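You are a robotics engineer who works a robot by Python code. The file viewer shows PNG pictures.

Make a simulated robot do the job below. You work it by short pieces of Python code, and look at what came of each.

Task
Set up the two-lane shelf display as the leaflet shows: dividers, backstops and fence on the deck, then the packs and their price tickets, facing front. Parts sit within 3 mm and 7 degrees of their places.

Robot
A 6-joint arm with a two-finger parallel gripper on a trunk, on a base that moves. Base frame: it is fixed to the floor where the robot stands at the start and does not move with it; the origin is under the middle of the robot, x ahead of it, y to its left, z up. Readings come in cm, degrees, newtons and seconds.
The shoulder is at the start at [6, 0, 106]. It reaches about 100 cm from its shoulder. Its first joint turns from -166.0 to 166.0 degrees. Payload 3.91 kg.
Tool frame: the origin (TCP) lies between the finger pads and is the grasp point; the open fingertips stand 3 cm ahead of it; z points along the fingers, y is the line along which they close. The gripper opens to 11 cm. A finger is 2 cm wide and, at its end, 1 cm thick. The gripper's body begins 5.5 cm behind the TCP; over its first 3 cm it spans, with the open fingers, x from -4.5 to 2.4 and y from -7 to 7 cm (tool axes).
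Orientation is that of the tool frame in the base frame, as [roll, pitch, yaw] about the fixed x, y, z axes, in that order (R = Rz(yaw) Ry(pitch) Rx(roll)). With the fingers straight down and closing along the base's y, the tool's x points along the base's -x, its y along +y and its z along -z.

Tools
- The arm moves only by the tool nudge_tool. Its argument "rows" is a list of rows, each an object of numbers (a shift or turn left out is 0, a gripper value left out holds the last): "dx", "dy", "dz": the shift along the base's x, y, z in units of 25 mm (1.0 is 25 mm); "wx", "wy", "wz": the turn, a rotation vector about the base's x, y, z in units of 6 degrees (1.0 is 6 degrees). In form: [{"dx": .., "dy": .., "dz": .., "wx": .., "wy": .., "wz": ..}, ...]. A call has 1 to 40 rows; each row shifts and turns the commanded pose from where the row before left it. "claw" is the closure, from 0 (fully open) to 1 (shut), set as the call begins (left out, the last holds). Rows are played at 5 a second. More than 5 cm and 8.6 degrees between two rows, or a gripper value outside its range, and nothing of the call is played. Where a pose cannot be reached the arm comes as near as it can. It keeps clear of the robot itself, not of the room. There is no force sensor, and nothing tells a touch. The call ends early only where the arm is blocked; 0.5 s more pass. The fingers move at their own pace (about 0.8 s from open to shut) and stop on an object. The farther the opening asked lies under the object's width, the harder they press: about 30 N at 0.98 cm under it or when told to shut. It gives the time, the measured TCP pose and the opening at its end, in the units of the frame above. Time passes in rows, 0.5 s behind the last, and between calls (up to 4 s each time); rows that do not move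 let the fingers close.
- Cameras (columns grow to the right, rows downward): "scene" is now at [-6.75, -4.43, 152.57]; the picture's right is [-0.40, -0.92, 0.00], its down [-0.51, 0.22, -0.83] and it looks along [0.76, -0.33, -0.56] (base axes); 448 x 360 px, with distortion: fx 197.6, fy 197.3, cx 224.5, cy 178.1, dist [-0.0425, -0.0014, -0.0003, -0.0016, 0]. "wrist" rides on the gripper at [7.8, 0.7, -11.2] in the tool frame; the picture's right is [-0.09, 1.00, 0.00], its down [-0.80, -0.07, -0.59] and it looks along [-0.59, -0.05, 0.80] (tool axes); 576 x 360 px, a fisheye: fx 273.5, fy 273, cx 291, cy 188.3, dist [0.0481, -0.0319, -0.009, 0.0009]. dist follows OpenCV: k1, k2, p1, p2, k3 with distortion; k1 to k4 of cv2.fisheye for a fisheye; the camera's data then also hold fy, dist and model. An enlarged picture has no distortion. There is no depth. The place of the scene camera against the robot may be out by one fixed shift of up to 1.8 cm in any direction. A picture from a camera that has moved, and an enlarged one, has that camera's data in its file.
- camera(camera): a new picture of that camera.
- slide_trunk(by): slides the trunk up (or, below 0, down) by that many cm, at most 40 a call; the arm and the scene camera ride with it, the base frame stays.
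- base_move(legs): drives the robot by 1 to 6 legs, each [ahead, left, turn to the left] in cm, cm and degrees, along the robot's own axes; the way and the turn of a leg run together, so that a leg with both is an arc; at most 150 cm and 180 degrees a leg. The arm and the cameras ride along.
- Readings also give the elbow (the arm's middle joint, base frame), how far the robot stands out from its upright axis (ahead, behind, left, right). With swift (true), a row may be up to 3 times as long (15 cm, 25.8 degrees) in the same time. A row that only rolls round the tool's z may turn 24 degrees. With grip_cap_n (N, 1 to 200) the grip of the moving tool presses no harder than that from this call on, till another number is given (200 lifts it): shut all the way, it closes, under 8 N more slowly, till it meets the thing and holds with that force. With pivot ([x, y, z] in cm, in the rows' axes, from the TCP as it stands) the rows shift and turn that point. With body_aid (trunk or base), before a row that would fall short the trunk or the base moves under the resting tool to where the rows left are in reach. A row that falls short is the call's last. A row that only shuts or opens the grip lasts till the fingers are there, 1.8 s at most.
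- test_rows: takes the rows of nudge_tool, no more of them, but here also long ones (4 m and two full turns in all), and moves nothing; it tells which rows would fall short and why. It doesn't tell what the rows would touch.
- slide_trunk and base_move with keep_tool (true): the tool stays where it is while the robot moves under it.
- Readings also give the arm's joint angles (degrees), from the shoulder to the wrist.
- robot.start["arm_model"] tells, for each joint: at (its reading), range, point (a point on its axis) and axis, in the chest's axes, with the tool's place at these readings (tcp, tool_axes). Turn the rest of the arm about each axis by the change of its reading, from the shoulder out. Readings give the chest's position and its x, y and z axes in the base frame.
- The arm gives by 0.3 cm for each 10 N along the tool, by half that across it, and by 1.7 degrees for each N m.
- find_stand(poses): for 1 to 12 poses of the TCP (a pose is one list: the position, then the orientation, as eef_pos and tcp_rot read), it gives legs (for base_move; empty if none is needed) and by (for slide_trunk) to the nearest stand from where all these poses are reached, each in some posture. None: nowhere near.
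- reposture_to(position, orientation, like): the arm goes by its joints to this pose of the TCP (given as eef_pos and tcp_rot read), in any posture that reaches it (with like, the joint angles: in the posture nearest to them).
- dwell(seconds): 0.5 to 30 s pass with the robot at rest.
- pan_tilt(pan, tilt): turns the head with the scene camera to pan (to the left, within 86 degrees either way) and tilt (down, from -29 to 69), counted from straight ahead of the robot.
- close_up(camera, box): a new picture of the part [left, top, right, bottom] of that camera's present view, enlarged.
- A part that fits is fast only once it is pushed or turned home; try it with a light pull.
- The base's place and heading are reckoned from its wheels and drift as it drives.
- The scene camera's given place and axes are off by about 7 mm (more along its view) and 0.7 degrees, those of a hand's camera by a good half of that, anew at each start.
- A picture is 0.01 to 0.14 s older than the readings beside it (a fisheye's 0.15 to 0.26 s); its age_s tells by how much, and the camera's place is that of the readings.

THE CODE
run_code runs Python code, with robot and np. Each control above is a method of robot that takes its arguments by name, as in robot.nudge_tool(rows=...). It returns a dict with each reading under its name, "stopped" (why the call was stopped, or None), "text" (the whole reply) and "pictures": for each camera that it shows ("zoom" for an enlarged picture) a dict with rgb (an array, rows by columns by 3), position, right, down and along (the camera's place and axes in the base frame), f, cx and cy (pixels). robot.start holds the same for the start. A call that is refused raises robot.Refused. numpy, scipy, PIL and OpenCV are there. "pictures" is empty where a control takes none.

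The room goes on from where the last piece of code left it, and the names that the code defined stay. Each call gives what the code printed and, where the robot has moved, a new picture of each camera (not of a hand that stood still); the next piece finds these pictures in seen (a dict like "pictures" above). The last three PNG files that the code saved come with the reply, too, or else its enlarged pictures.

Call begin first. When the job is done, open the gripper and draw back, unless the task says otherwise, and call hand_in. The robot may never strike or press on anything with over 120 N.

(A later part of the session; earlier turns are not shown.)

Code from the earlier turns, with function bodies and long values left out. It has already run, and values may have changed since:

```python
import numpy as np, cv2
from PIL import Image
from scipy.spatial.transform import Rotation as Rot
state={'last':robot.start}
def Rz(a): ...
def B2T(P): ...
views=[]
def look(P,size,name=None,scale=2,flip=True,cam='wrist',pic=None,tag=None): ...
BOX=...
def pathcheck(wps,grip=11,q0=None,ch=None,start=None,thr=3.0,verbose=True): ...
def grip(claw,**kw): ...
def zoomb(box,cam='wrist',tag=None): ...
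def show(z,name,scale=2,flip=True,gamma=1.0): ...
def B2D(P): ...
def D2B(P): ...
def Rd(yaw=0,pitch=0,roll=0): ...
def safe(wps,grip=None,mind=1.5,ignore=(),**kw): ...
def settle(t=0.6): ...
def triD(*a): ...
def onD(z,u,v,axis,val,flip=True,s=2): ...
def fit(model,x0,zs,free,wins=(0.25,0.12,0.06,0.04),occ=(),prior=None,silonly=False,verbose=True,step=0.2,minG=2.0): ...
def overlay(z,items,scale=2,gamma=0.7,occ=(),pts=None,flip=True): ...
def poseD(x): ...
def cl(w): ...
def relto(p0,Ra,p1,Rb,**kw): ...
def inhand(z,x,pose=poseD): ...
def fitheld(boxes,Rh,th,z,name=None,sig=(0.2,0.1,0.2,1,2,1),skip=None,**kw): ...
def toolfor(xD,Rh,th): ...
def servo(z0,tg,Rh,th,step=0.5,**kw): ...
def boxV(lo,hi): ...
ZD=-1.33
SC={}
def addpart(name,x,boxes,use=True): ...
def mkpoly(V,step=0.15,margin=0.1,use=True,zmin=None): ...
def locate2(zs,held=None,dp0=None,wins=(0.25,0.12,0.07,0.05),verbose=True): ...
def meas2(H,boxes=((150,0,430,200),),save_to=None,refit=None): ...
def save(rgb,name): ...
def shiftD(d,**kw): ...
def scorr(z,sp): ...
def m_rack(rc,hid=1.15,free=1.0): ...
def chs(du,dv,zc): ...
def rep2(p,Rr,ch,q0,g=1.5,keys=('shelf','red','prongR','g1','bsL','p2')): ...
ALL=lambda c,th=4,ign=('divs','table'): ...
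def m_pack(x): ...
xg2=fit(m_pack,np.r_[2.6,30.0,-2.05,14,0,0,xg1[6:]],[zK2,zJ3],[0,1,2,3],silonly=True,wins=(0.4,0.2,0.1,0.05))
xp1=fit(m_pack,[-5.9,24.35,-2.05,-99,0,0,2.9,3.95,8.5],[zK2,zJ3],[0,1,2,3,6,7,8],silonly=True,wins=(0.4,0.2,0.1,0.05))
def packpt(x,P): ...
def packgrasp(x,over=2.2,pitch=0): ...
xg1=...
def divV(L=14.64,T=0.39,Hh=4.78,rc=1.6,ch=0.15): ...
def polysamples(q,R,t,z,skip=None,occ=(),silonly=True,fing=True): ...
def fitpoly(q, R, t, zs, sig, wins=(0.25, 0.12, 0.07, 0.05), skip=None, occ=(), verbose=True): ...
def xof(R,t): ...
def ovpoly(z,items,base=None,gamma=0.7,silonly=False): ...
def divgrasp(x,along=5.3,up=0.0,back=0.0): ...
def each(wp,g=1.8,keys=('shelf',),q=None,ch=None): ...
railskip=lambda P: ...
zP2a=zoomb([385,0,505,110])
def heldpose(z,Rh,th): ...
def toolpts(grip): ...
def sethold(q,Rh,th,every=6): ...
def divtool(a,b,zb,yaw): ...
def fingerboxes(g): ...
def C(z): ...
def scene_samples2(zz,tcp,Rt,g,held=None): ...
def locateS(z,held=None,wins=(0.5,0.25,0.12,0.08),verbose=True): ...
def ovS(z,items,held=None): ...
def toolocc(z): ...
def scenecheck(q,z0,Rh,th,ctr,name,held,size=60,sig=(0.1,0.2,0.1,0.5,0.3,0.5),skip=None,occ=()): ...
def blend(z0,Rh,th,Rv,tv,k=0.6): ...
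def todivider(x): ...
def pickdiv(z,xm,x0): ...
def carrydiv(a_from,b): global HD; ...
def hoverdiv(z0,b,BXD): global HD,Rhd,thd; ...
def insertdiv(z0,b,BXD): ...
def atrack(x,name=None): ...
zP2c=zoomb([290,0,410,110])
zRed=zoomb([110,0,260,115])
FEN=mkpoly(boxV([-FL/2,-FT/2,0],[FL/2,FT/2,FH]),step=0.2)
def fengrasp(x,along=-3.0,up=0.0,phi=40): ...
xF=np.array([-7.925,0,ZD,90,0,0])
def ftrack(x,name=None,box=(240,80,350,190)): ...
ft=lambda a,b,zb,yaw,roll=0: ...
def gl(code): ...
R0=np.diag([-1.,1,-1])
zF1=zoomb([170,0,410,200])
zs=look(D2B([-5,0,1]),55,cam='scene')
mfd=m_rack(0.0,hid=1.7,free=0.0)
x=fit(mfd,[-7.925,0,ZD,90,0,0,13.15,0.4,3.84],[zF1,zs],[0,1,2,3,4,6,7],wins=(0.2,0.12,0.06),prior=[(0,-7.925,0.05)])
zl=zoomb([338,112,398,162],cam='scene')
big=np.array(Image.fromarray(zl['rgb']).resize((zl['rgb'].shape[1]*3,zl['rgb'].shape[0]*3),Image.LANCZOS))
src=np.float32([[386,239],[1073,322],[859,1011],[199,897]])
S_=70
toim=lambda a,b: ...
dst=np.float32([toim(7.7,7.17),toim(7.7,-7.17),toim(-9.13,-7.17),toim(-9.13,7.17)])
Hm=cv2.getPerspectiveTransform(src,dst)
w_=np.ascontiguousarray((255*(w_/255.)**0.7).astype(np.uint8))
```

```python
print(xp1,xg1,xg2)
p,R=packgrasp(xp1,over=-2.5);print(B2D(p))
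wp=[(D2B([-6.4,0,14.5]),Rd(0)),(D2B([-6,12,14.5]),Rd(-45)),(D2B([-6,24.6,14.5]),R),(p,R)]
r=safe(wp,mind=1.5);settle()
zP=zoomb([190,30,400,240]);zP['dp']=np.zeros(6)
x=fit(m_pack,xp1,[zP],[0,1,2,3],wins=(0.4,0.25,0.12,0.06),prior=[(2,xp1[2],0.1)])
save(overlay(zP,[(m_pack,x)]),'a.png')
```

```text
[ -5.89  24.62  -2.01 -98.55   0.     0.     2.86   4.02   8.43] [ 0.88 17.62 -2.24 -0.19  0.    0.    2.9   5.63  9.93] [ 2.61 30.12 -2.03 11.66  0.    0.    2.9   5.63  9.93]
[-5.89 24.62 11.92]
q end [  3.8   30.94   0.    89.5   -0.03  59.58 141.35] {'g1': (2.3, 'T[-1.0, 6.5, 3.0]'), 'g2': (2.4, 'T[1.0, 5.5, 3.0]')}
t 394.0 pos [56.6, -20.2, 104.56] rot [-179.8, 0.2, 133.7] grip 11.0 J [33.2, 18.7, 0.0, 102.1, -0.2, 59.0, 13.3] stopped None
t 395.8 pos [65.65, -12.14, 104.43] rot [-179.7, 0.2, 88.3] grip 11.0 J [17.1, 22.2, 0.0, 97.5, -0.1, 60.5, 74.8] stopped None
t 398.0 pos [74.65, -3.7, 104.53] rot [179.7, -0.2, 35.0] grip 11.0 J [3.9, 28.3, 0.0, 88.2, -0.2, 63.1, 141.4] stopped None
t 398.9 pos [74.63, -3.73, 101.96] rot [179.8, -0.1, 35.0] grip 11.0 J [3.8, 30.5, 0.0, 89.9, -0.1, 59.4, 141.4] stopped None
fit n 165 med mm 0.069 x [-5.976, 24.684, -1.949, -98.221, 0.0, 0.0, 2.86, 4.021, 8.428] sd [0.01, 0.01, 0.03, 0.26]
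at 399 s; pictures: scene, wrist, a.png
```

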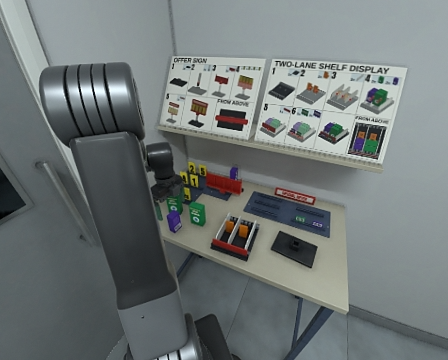

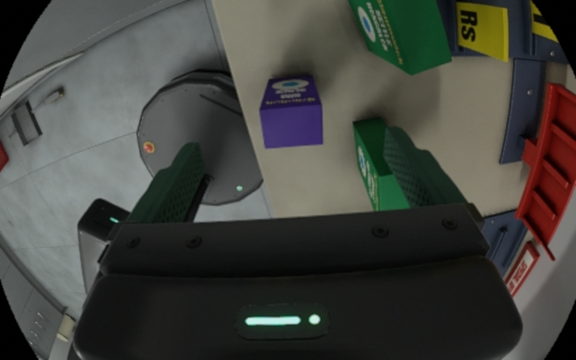

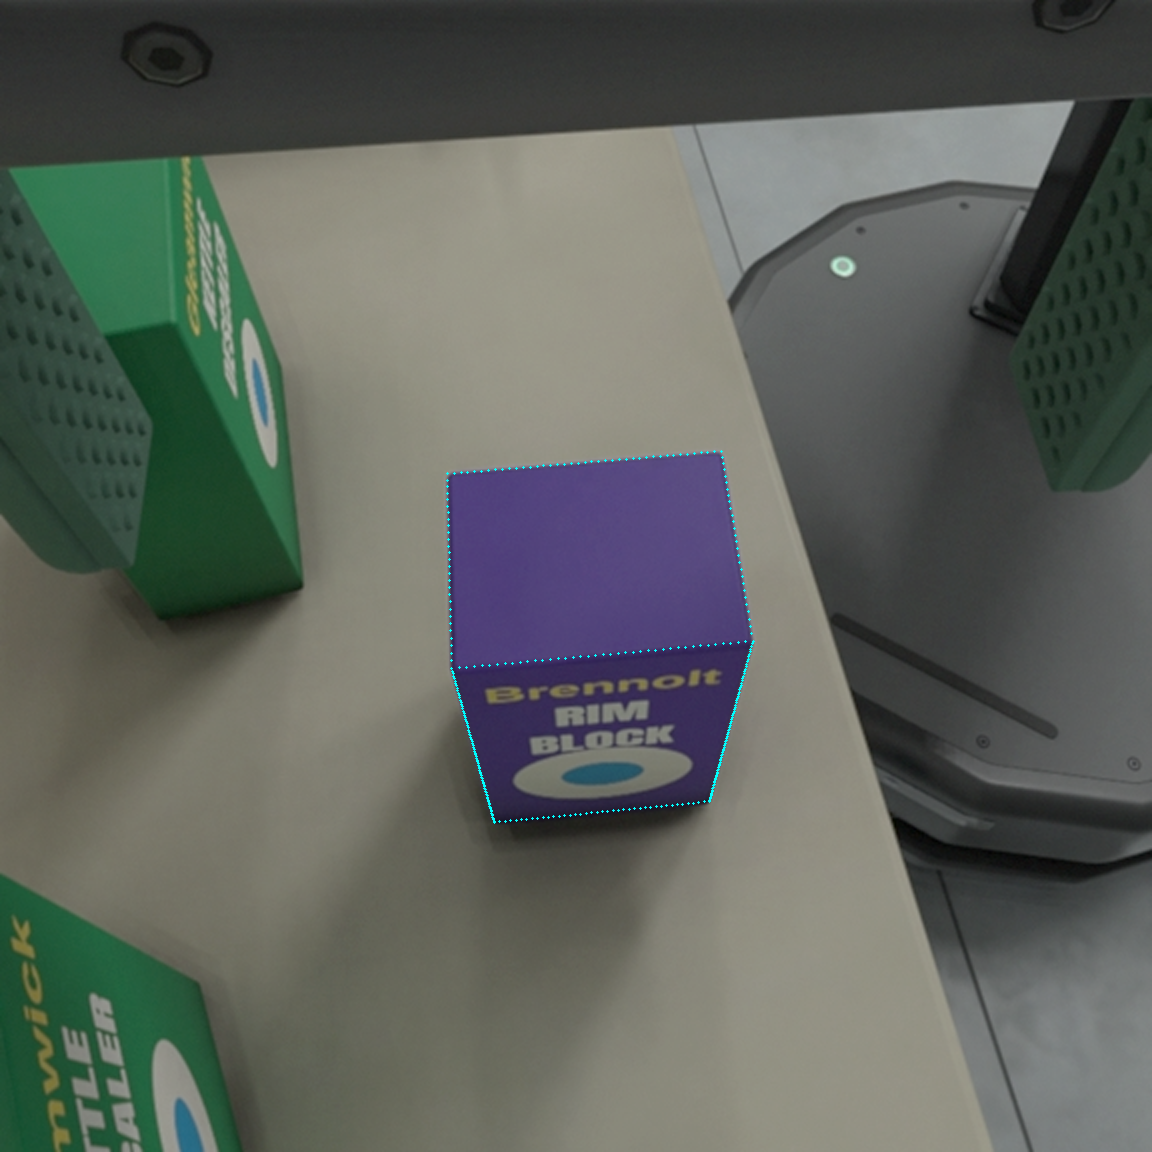

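```python
xp1=x.copy()
def packtrack(x,name=None,box=(200,50,390,240),free=(0,1,2,3)):
    z=zoomb(box);z['dp']=np.zeros(6)
    y=fit(m_pack,x,[z],free,wins=(0.3,0.2,0.1,0.05),prior=[(2,x[2],0.1)],occ=())
    Rh,th=inhand(z,y);print('  top centre in tool',Rh@[0,0,y[8]]+th,'turn',Rot.from_matrix(Rh@R0).as_rotvec(degrees=True))
    if name: save(overlay(z,[(m_pack,y)]),name)
    return z,y,Rh,th
r=grip(cl(5.8))
BOX.pop('p1')
p,R=packgrasp(xp1,over=2.8);pathcheck([(p,R)],grip=5.8)
relto(C(zP)['tcp'],C(zP)['R'],p,R,step=1.2);settle()
z,y,Rh,th=packtrack(xp1,'a.png')
```

```text
q end [  3.74  35.66   0.    92.47   0.01  51.86 141.05] {'g1': (2.8, 'T[-1.0, 4.2, 0.0]'), 'g2': (2.7, 'T[1.0, 4.2, 0.0]')}
  move D [ 0.06  0.15 -5.37] turn D [-0.01  0.15  0.29]
fit n 163 med mm 0.044 x [-5.869, 24.677, -2.029, -98.425, 0.0, 0.0, 2.86, 4.021, 8.428] sd [0.01, 0.01, 0.02, 0.26]
  top centre in tool [-0.01 -0.04  0.27] turn [0.08 0.09 0.  ]
at 403 s; pictures: scene, wrist, a.png
```

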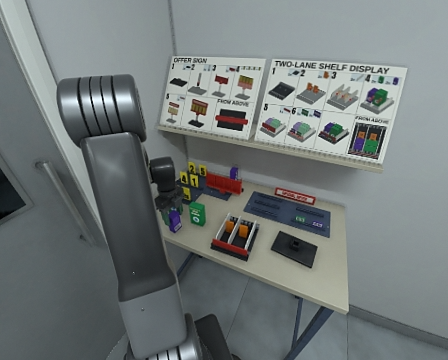

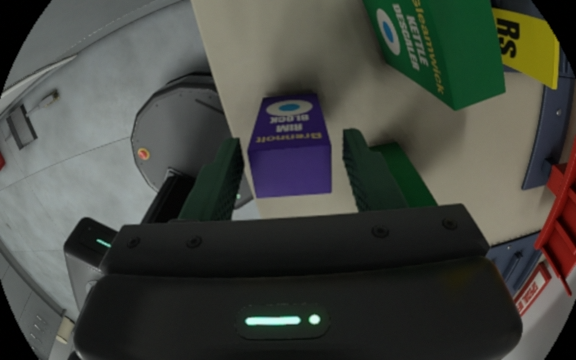

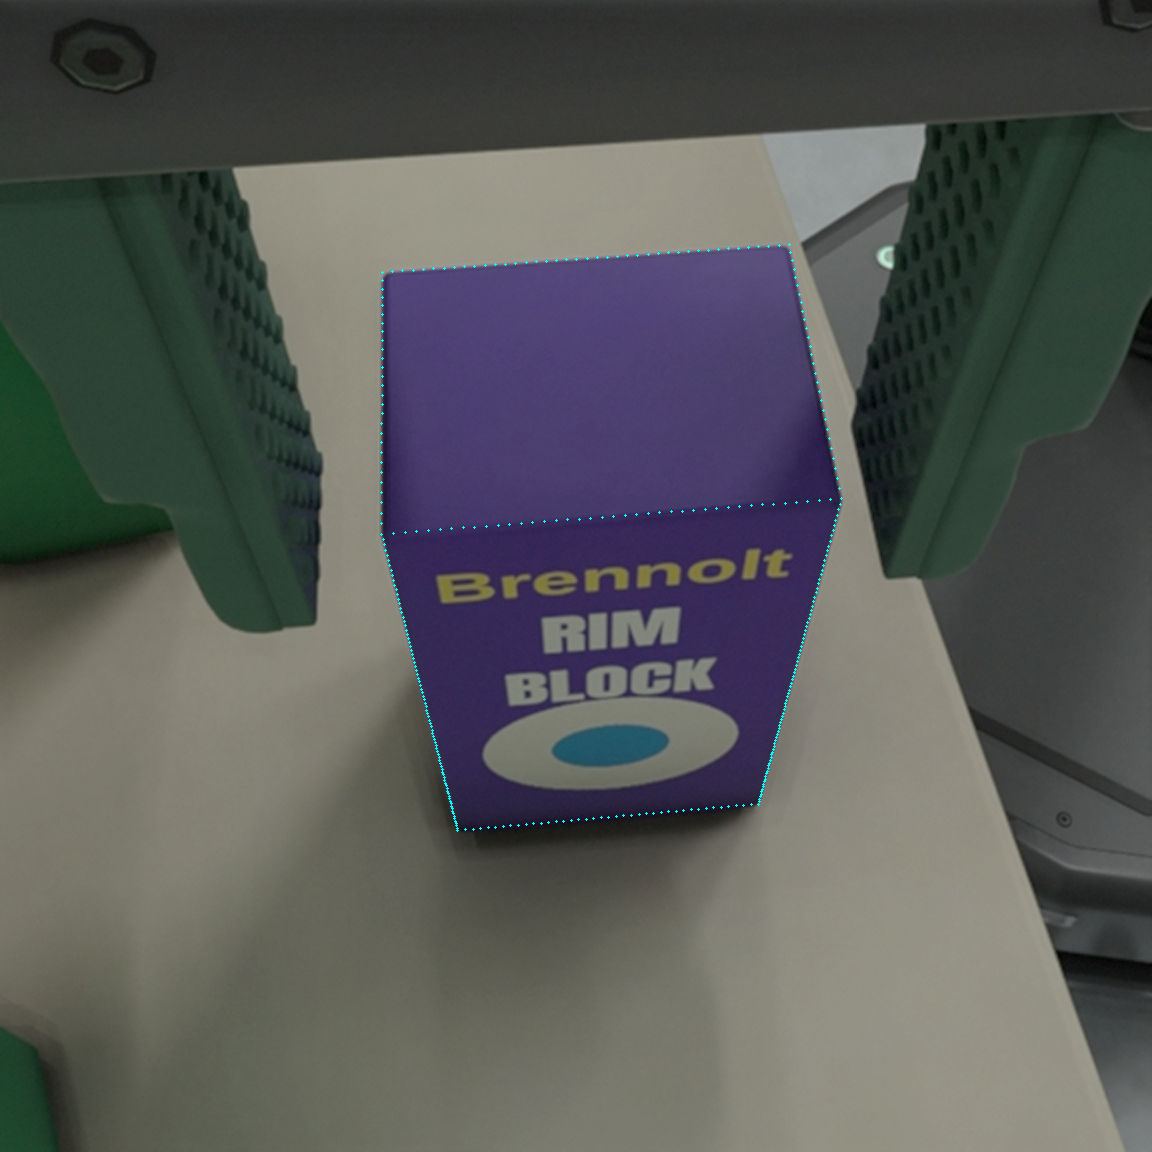

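```python
def packbox(x): return [([-x[6]/2,-x[7]/2,0],[x[6]/2,x[7]/2,x[8]])]
def packpoly(x): return mkpoly(boxV(*packbox(x)[0]),step=0.25)
def packheld(x,Rh,th,name=None,box=(200,50,390,240),skip=None):
    z=zoomb(box);z['dp']=np.zeros(6)
    Rh,th=fitheld(packbox(x),Rh,th,z,name=name,sig=(0.2,0.1,0.2,0.5,2,0.5),wins=(0.25,0.15,0.08,0.05),skip=skip)
    print('  top centre in tool',Rh@[0,0,x[8]]+th,'turn',Rot.from_matrix(Rh@R0).as_rotvec(degrees=True));return Rh,th
r=grip(cl(4.5));r=grip(1.0,grip_cap_n=18);settle();print(state['last']['grip_width'])
shiftD([0,0,2.5],step=0.6);settle()
Rhp,thp=packheld(xp1,Rh,th,'a.png')
```

```text
4.05
  shift [0.  0.  2.5]
fit n 144 med mm 0.036 x [0.101, -0.005, 8.652, -0.072, 0.222, -0.015] sd [0.01, 0.01, 0.02, 0.12, 0.11, 0.27]
  top centre in tool [ 0.06 -0.    0.22] turn [ 0.    0.31 -0.01]
at 408 s; pictures: scene, wrist, a.png
```

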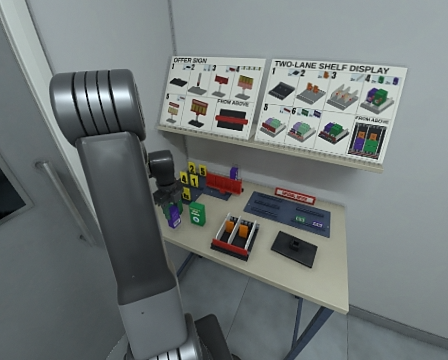

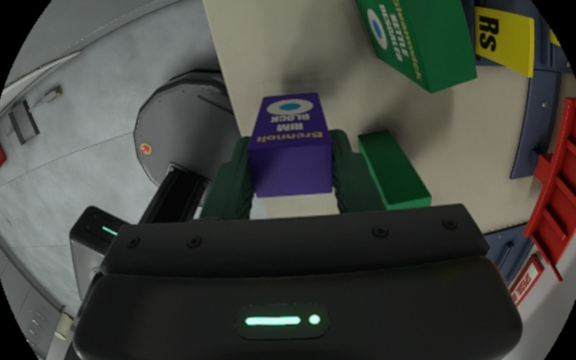

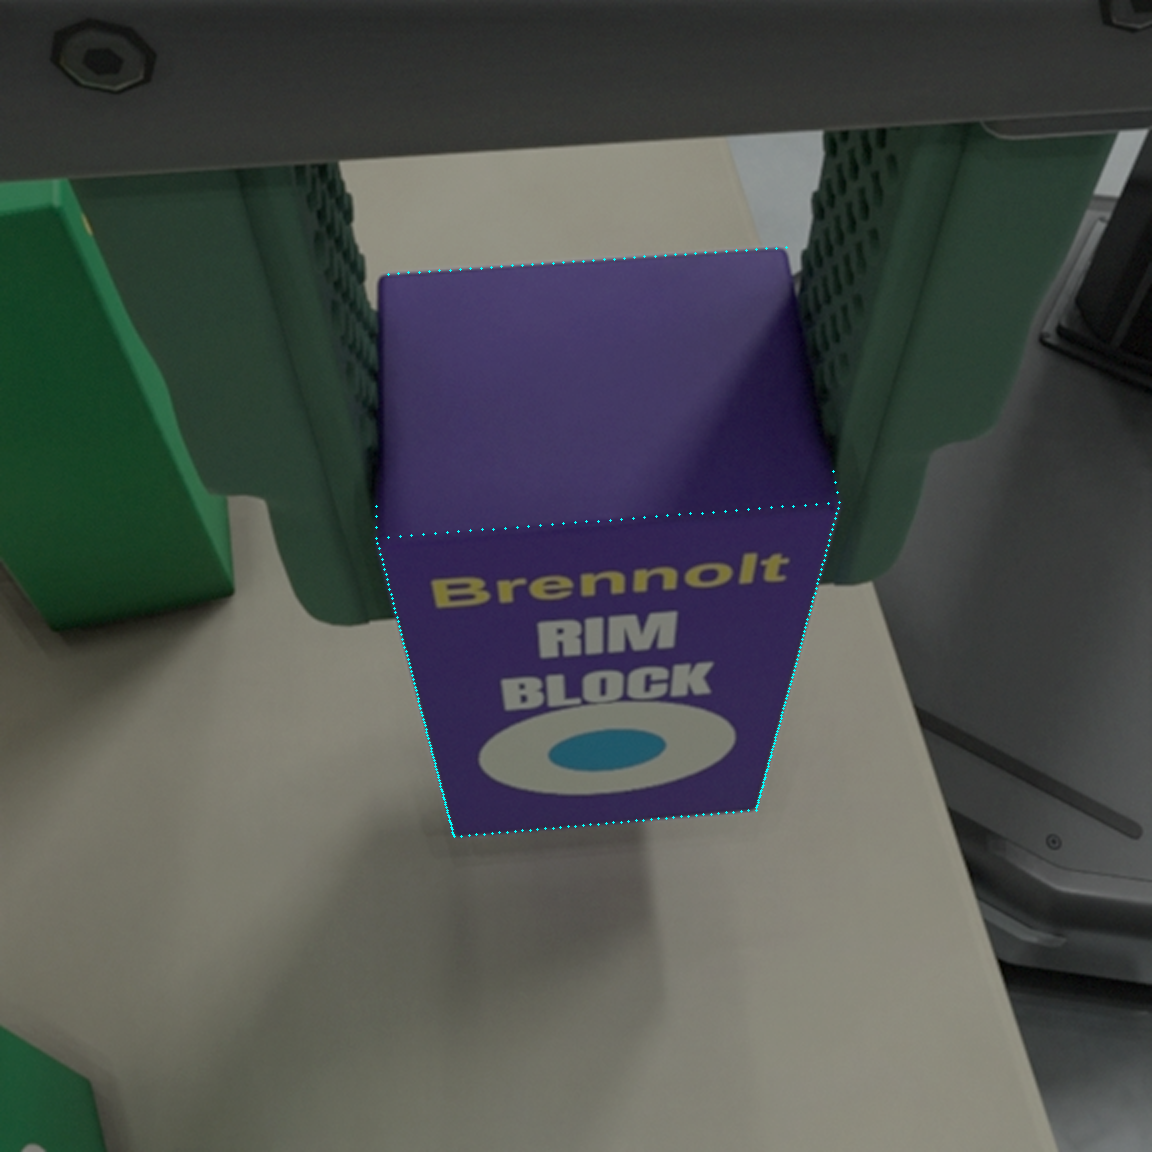

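```python
PP=packpoly(xp1);sethold(PP,Rhp,thp,every=3);HP=(packbox(xp1),Rhp,thp)
pt=lambda a,b,zb,yaw=0: toolfor([a,b,zb,yaw,0,0],Rhp,thp)
wp=[pt(-6,24,5.2,-98),pt(-5.5,14,5.2,-45),pt(-3,3.19,5.2,0),pt(-2.6,3.19,4.1,0)]
r=safe(wp,mind=0.5,step=2.5,astep=6)
Rhp,thp=packheld(xp1,Rhp,thp);HP=(packbox(xp1),Rhp,thp)
BXP=((190,10,400,220),)
z0,x=meas2(HP,BXP,save_to='a.png')
```

```text
q end [30.6  24.93  0.   97.12 -0.08 57.63 16.04] {'g1': (2.3, 'T[-1.3, 2.0, 6.0]'), 'bsR': (2.3, 'T[-1.3, -2.0, 8.0]'), 'bsL': (1.2, 'T[-1.3, -1.4, 8.7]'), 'dL': (0.6, 'T[-0.7, 2.0, 8.7]'), 'dM': (0.6, 'T[1.5, -1.9, 8.6]')}
t 409.2 pos [74.04, -4.03, 103.84] rot [-180.0, 0.1, 35.5] grip 4.05 J [4.2, 28.6, 0.0, 89.2, -0.1, 62.4, 140.4] stopped None
t 411.4 pos [67.21, -11.46, 103.92] rot [-179.7, 0.0, 88.4] grip 4.05 J [15.3, 24.1, 0.0, 96.1, -0.2, 60.0, 76.5] stopped None
t 413.6 pos [61.4, -20.28, 103.68] rot [-180.0, 0.4, 133.6] grip 4.05 J [30.0, 23.4, 0.0, 97.2, 0.0, 58.7, 16.5] stopped None
t 414.3 pos [61.37, -20.96, 102.75] rot [179.8, 0.6, 133.5] grip 4.05 J [30.6, 24.7, 0.0, 97.2, 0.0, 57.5, 15.9] stopped None
fit n 144 med mm 0.082 x [0.12, -0.012, 8.651, 0.1, 0.192, 0.019] sd [0.01, 0.02, 0.03, 0.18, 0.1, 0.3]
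  top centre in tool [0.05 0.   0.22] turn [0.1  0.5  0.01]
locate2 n 510 med mm 0.161 dp [-0.02 -0.08 -0.01] [ 0.01  0.   -0.01]
  part at [-2.54  3.11  4.16 -0.07 -0.1   0.1 ]
at 415 s; pictures: scene, wrist, a.png
```

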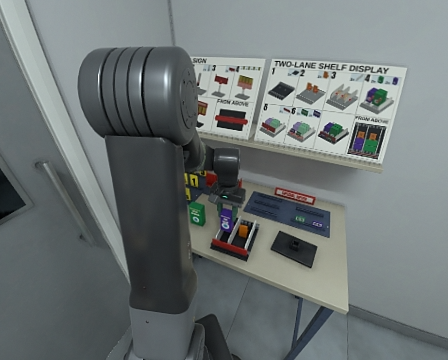

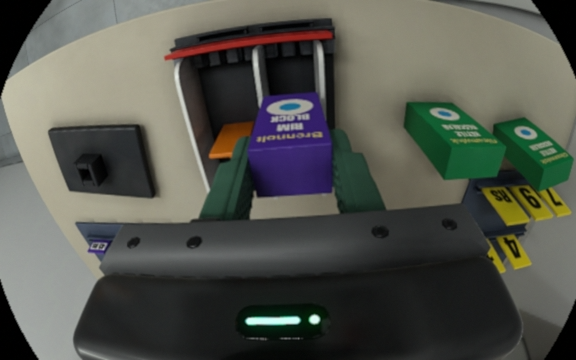

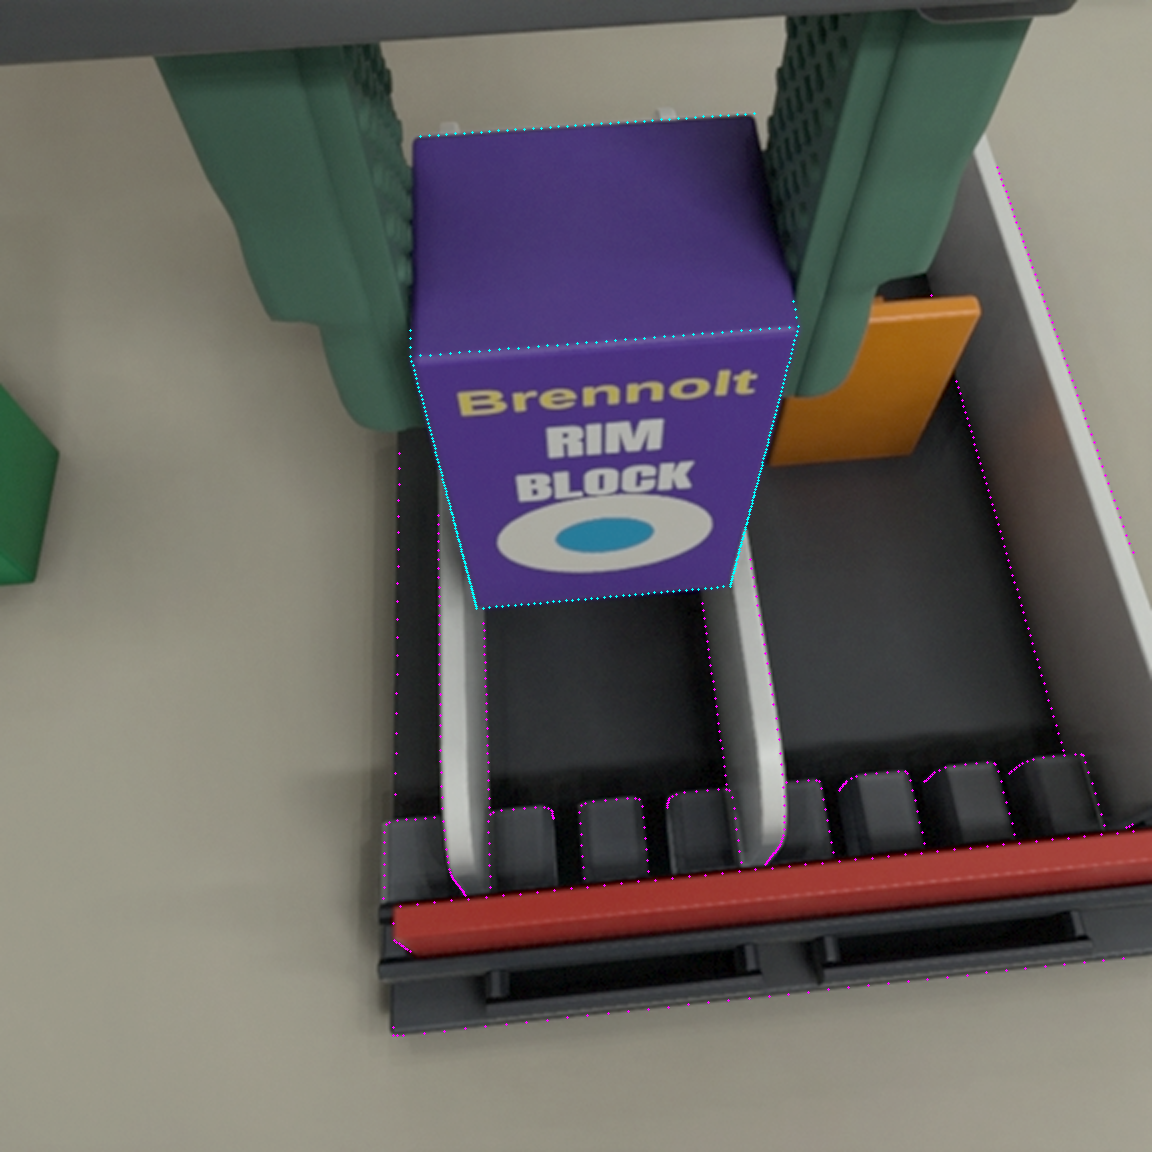

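```python
servo(z0,[-2.4,3.19,3.7,0,0,0],Rhp,thp,step=0.3);z0,x=meas2(HP,BXP)
assert abs(x[1]-3.19)<0.1
shiftD([0,(3.19-x[1])*0.7,2.8-x[2]],step=0.2);z0,x=meas2(HP,BXP)
assert x[2]<3.0 and abs(x[1]-3.19)<0.13
shiftD([-2.0-x[0],(3.19-x[1])*0.7,-0.8-x[2]],step=0.4);settle()
Rhp,thp=packheld(xp1,Rhp,thp);HP=(packbox(xp1),Rhp,thp)
z0,x=meas2(HP,BXP,save_to='a.png')
```

```text
move D [ 0.15  0.1  -0.46] turn D [-0.1   0.1   0.07]
locate2 n 518 med mm 0.169 dp [-0.12  0.01 -0.05] [-0.   -0.   -0.08]
  part at [-2.35  3.2   3.73 -0.05 -0.06  0.11]
  shift [ 0.   -0.01 -0.93]
locate2 n 518 med mm 0.166 dp [-0.12 -0.04 -0.06] [ 0.01  0.02 -0.08]
  part at [-2.38  3.17  2.82 -0.05 -0.1   0.09]
  shift [ 0.38  0.02 -3.62]
fit n 142 med mm 0.038 x [0.132, 0.016, 8.597, -0.159, -0.095, -0.07] sd [0.01, 0.01, 0.02, 0.1, 0.09, 0.3]
  top centre in tool [0.07 0.01 0.17] turn [-0.06  0.41 -0.06]
locate2 n 468 med mm 0.134 dp [-0.03  0.03 -0.01] [-0.02  0.06 -0.01]
  part at [-1.96  3.2  -0.81  0.01 -0.07  0.15]
at 421 s; pictures: scene, wrist, a.png
```

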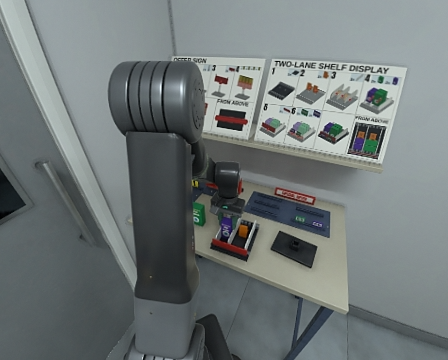

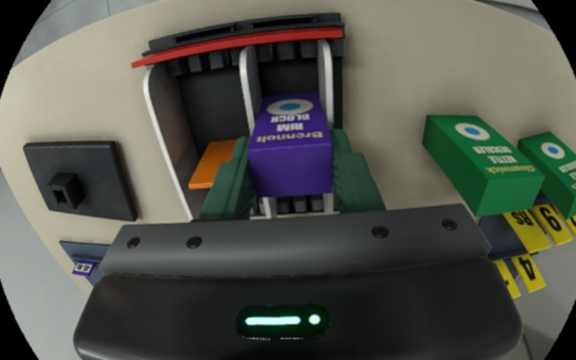

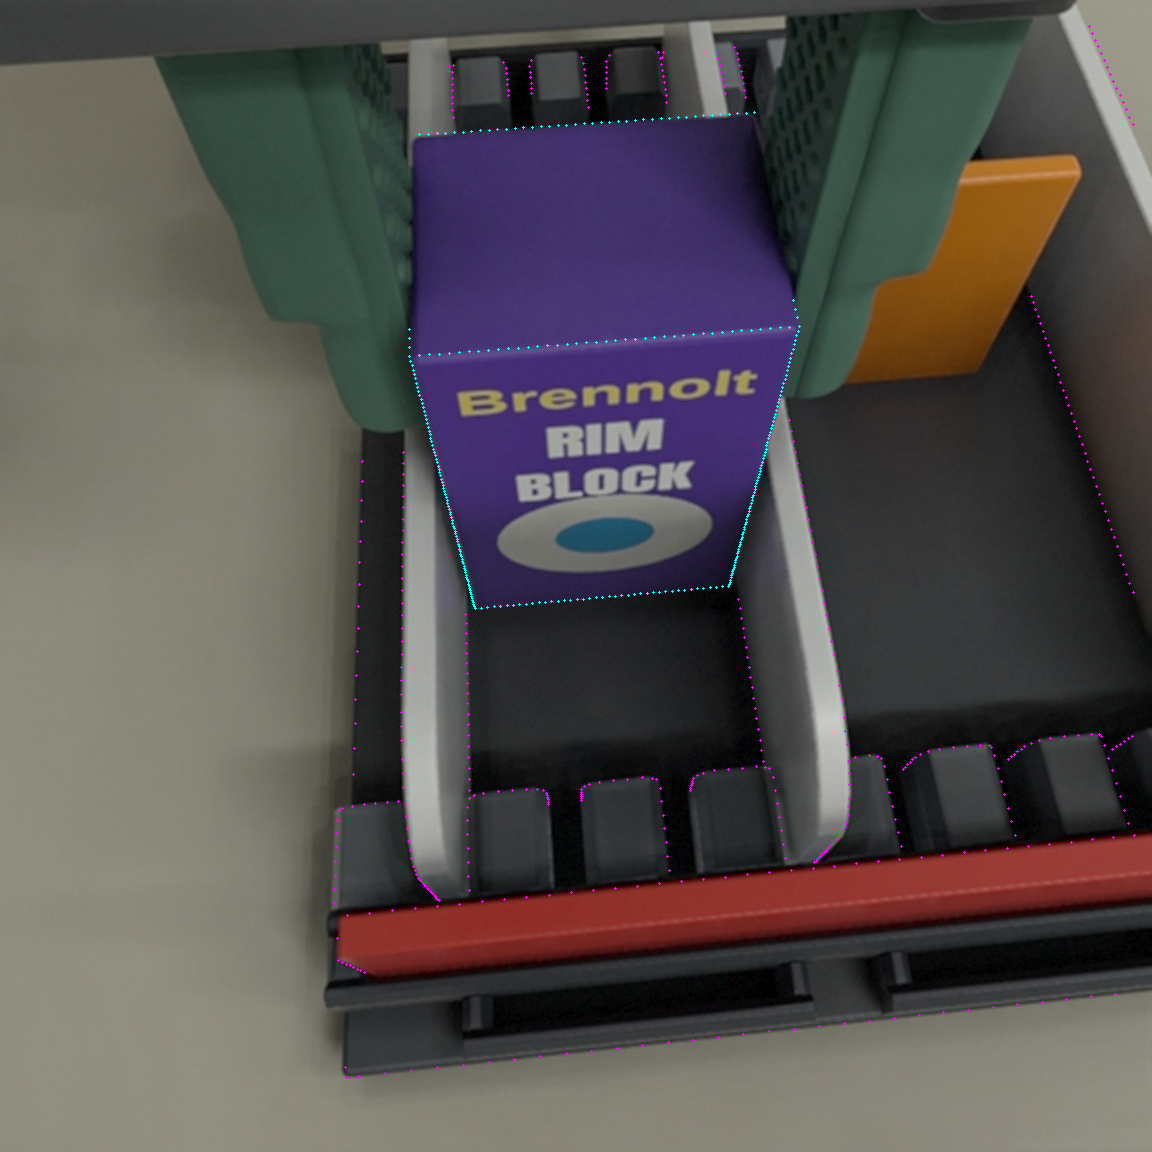

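```python
shiftD([-1.47-x[0],(3.19-x[1])*0.7,-1.12-x[2]],step=0.15);z0,x=meas2(HP,BXP)
shiftD([(-1.47-x[0])*0.7,(3.19-x[1])*0.7,-1.40-x[2]],step=0.1);z0,x=meas2(HP,BXP,save_to='a.png')
zs,Rv,tv=scenecheck(PP,z0,Rhp,thp,[-3,1,2.5],'b.png',HP,size=55,sig=(0.2,0.1,0.2,0.5,1.0,0.5))
```

```text
shift [ 0.49 -0.01 -0.31]
locate2 n 457 med mm 0.117 dp [-0.13 -0.   -0.06] [-0.03  0.08 -0.12]
  part at [-1.5   3.24 -1.15  0.05 -0.09  0.18]
  shift [ 0.02 -0.04 -0.25]
locate2 n 451 med mm 0.126 dp [-0.03  0.02 -0.1 ] [-0.02  0.05 -0.04]
  part at [-1.48  3.19 -1.25  0.01 -0.02  0.17]
locateS n 602 med mm 0.117 [ 0.02 -0.73 -0.64] [-0.1   0.56 -0.62]
fitpoly n 63 med mm 0.139 corr [-0.03  0.13  0.02  0.93 -0.24  0.34] sd [0.1  0.04 0.13 0.17 0.26 0.38]
  scene says [-1.52  3.32 -1.22  0.34 -0.26  1.1 ]
at 424 s; pictures: scene, wrist, a.png, b.png
```

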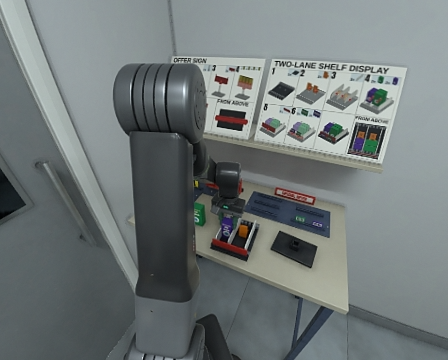

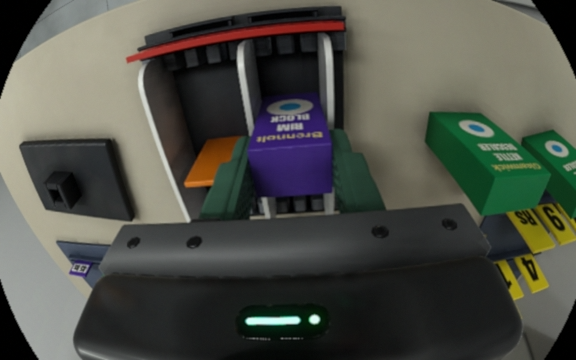

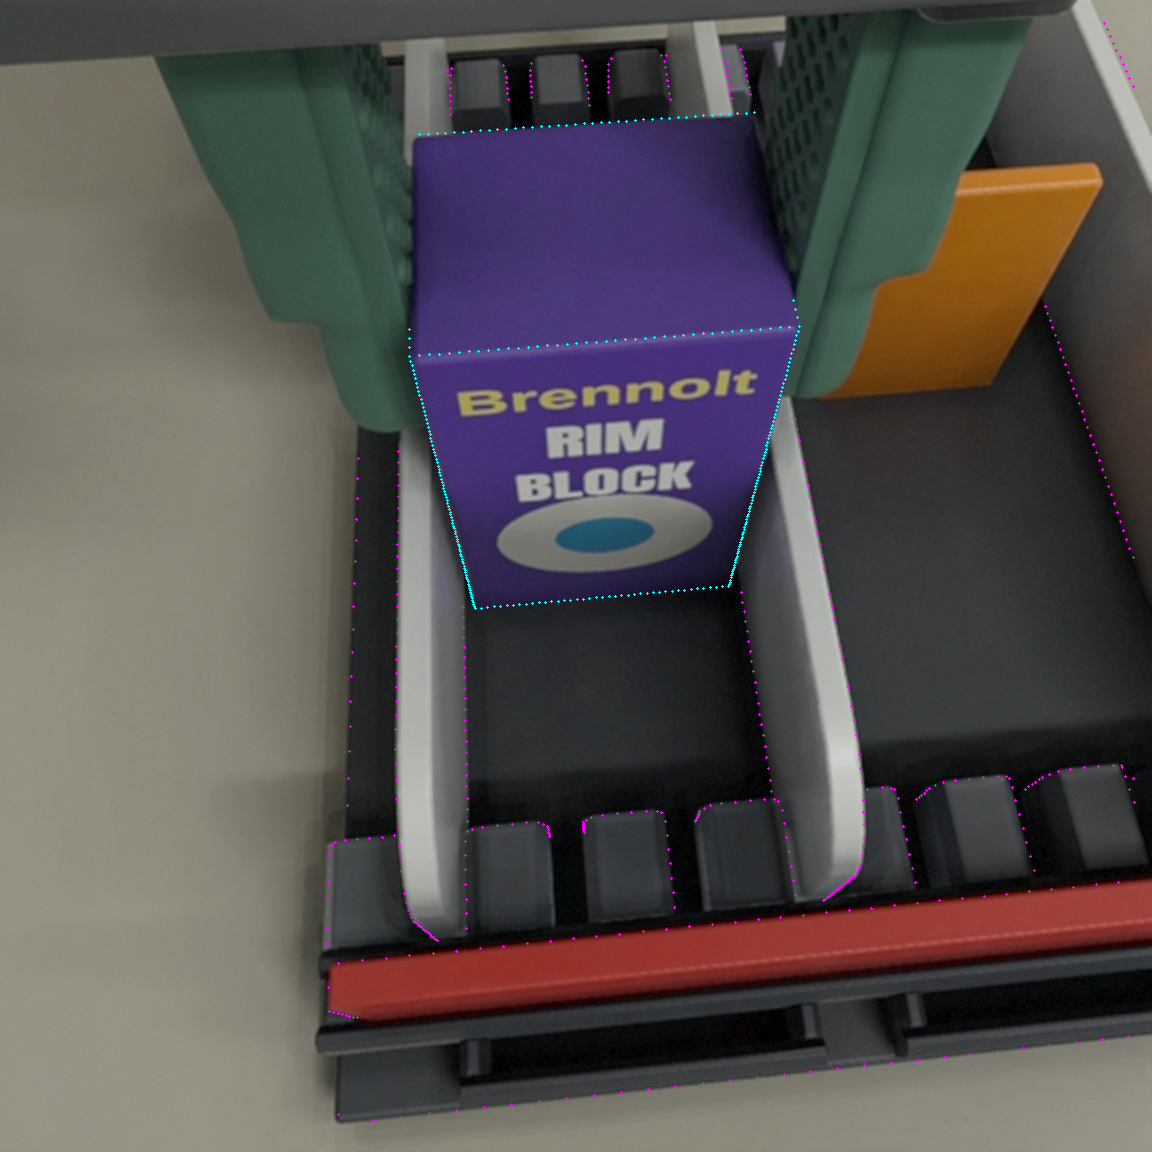

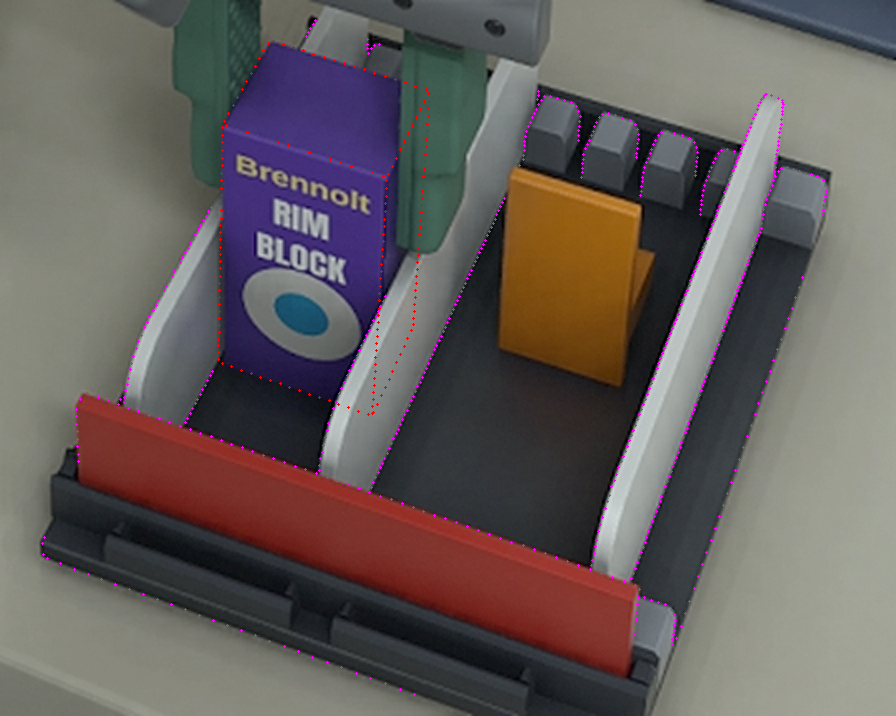

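```python
shiftD([0,0,0.05],step=0.1);r=grip(cl(5.4));sethold(None,None,None)
shiftD([0,0,5],step=1.0);settle()
xP1=np.r_[-1.48,3.19,ZD,0,0,0,xp1[6:]]
def addpack(n,x):
    addpart(n,x,packbox(x),use=False);R,t=poseD(x);P=np.array([B2T(t+R@v) for v in packpoly(x)['V']]);BOX[n]=(P.min(0).tolist(),P.max(0).tolist())
addpack('P1',xP1)
z=zoomb([190,0,400,210]);locate2(z)
xP1=fit(m_pack,xP1,[z],[0,1,2,3],wins=(0.2,0.1,0.05),prior=[(2,ZD,0.05)]);addpack('P1',xP1)
save(overlay(z,[(m_pack,xP1)]),'a.png')
show(zP2a,'b.png');show(zP2c,'c.png')
```

```text
shift [0.   0.   0.05]
  shift [0 0 5]
locate2 n 802 med mm 0.18 dp [-0.06 -0.06 -0.16] [-0.07 -0.02 -0.14]
fit n 134 med mm 0.117 x [-1.664, 3.258, -0.766, 0.173, 0.0, 0.0, 2.86, 4.021, 8.428] sd [0.02, 0.01, 0.04, 0.39]
at 428 s; pictures: scene, wrist, a.png, b.png, c.png
```

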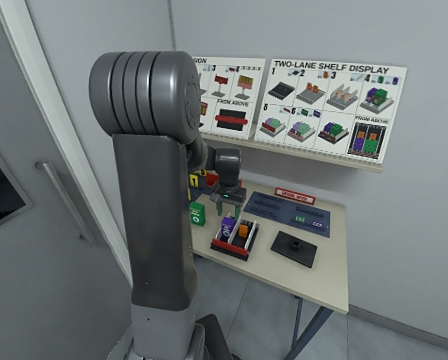

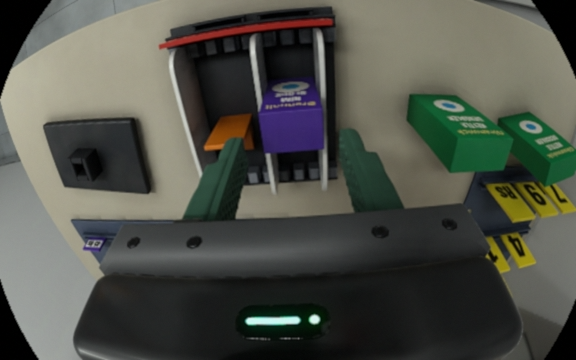

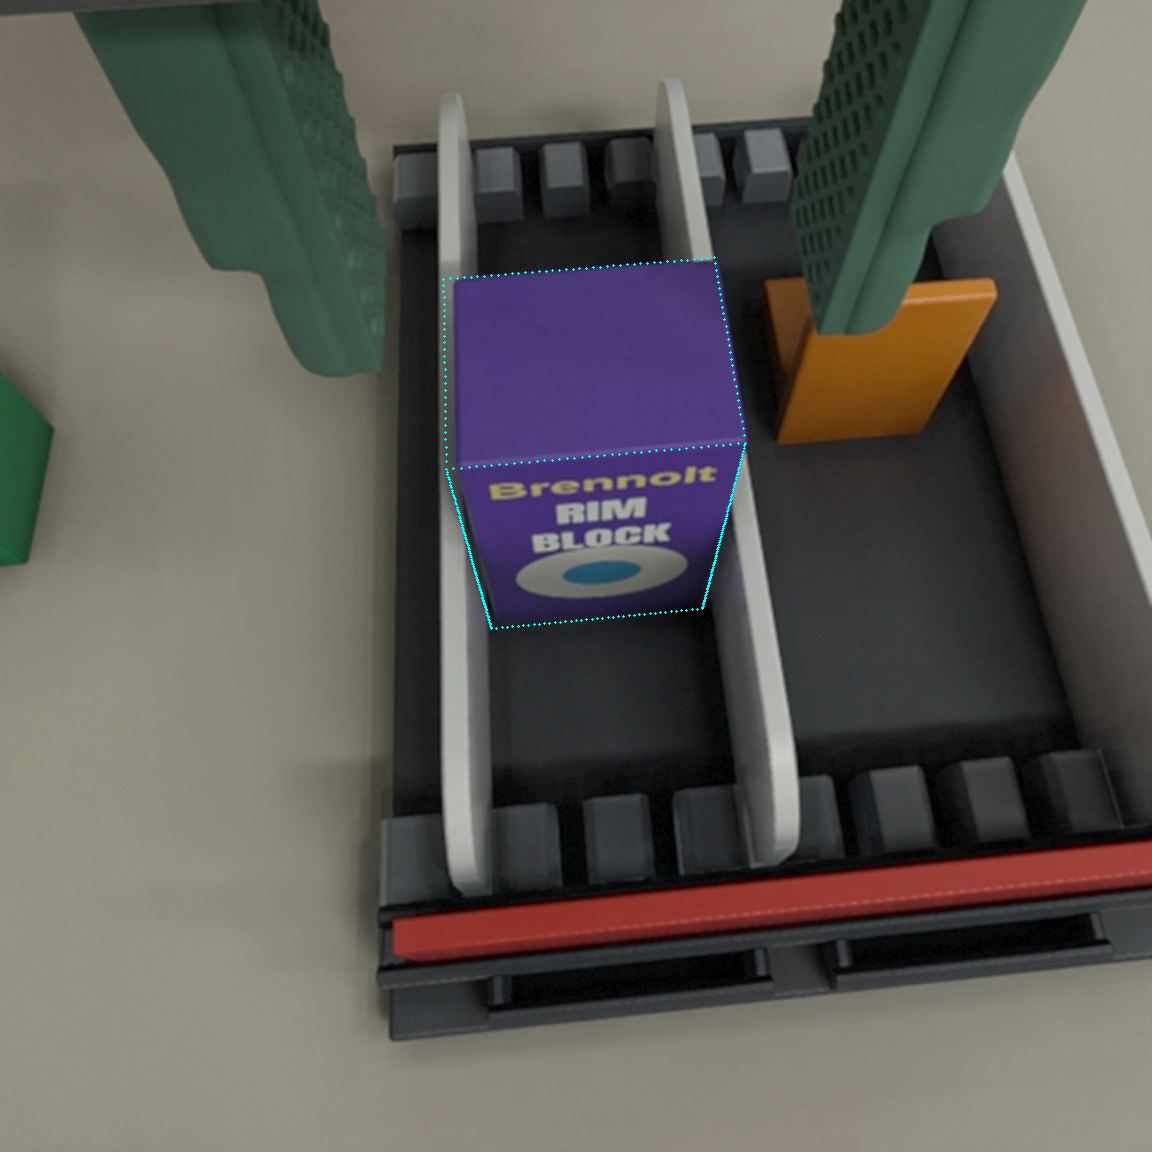

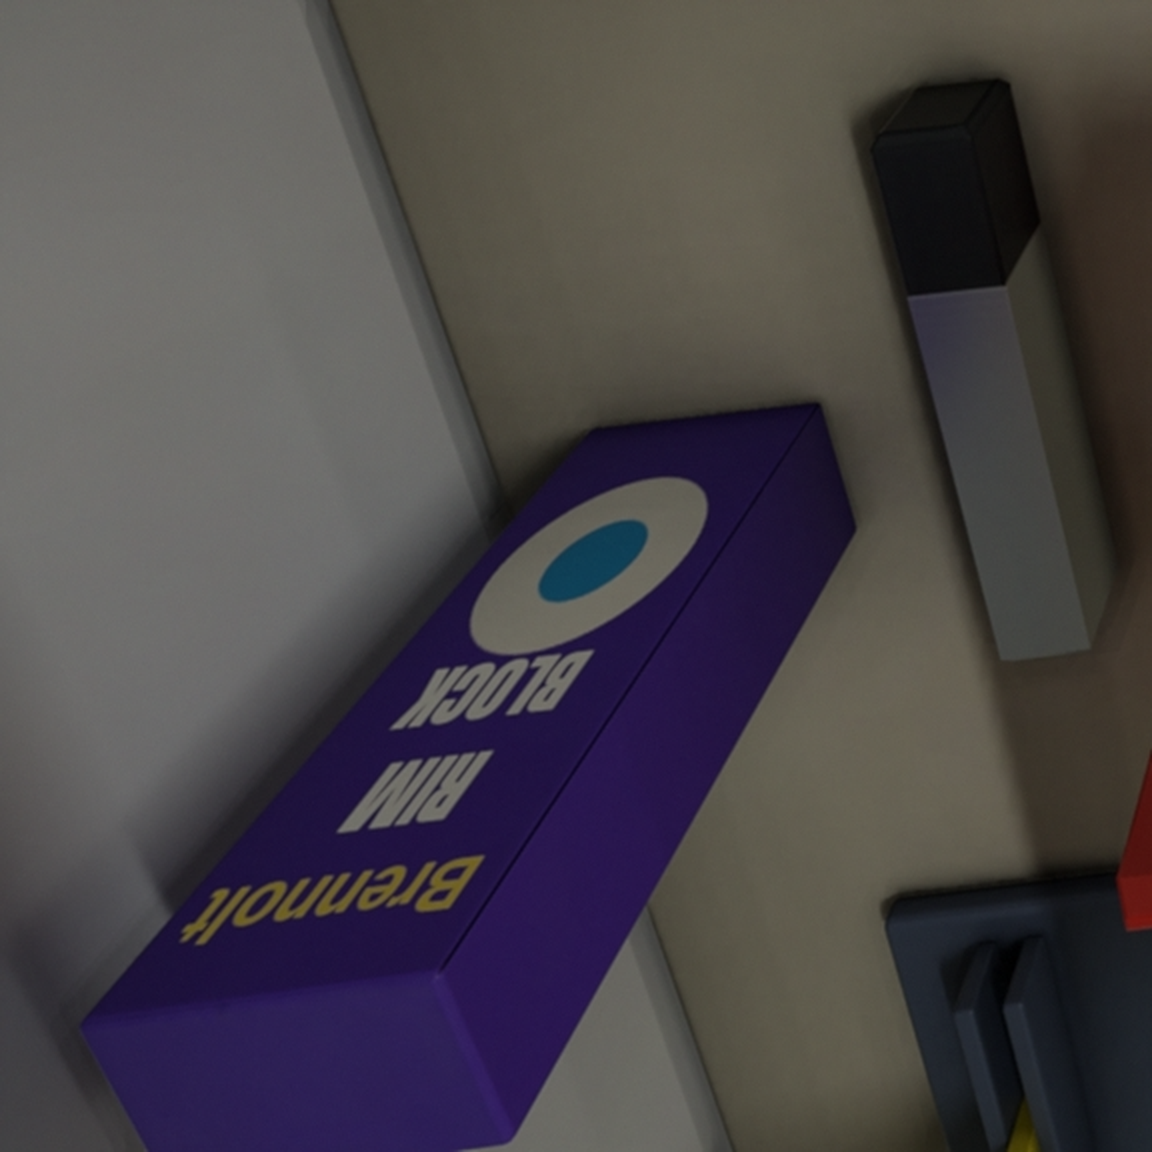

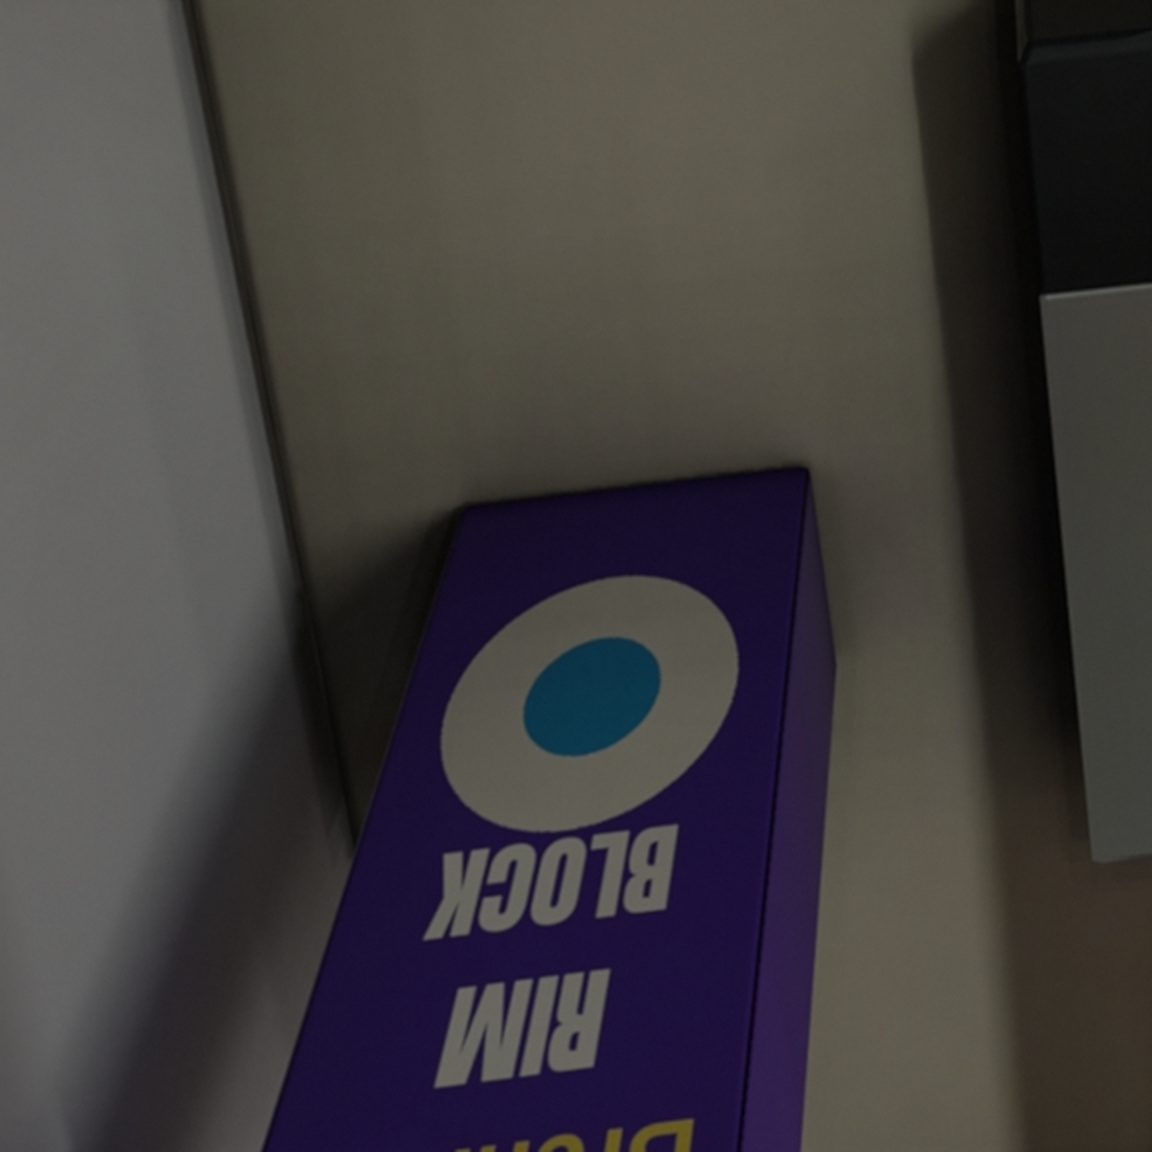

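```python
xP1=np.r_[-1.48,3.19,ZD+0.05,0,0,0,xp1[6:]];addpack('P1',xP1);locate2(z)
xP1=fit(m_pack,xP1,[z],[0,1,3],wins=(0.1,0.07,0.05));addpack('P1',xP1)
save(overlay(z,[(m_pack,xP1)]),'a.png')
A=triD((zP2a,820,403),(zP2c,808,468));Bq=triD((zP2a,594,430),(zP2c,468,506));Cq=triD((zP2a,857,526),(zP2c,836,665));print(A,Bq,Cq)
for zz_ in (zP2a,zP2c):print(B2D(C(zz_)['position']))
A,Bq=onD(zP2a,820,403,2,-2.05),onD(zP2a,594,430,2,-2.05);print(A,Bq,onD(zP2c,808,468,2,-2.05),onD(zP2c,468,506,2,-2.05))
d=Bq-A;yaw=np.degrees(np.arctan2(d[1],d[0]))+90;c=(A+Bq)/2+1.43*np.array([np.cos(np.radians(yaw)),np.sin(np.radians(yaw)),0])
xp2=fit(m_pack,np.r_[c,yaw,0,0,xp1[6:]],[zP2a,zP2c],[0,1,2,3],wins=(0.4,0.25,0.12,0.06))
save(overlay(zP2a,[(m_pack,xp2)]),'b.png');show(zRed,'c.png')
print(B2T(D2B(xp2[:3])))
```

```text
locate2 n 802 med mm 0.18 dp [-0.06 -0.06 -0.16] [-0.07 -0.02 -0.14]
fit n 139 med mm 0.076 x [-1.467, 3.175, -1.28, 0.296, 0.0, 0.0, 2.86, 4.021, 8.428] sd [0.01, 0.01, 0.29]
(array([32.1 , 12.5 , -1.88]), np.float64(0.02)) (array([36.02, 12.4 , -1.85]), np.float64(0.04)) (array([32.13, 15.32, -1.86]), np.float64(0.01))
[17.28 -4.59 17.86]
[28.27 -4.91 17.65]
[32.24 12.68 -2.05] [36.23 12.62 -2.05] [32.13 12.63 -2.05] [36.09 12.53 -2.05]
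fit n 281 med mm 0.066 x [34.127, 13.923, -1.992, 88.668, 0.0, 0.0, 2.86, 4.021, 8.428] sd [0.0, 0.01, 0.01, 0.1]
[93.   43.46 88.04]
at 428 s; pictures: a.png, b.png, c.png
```

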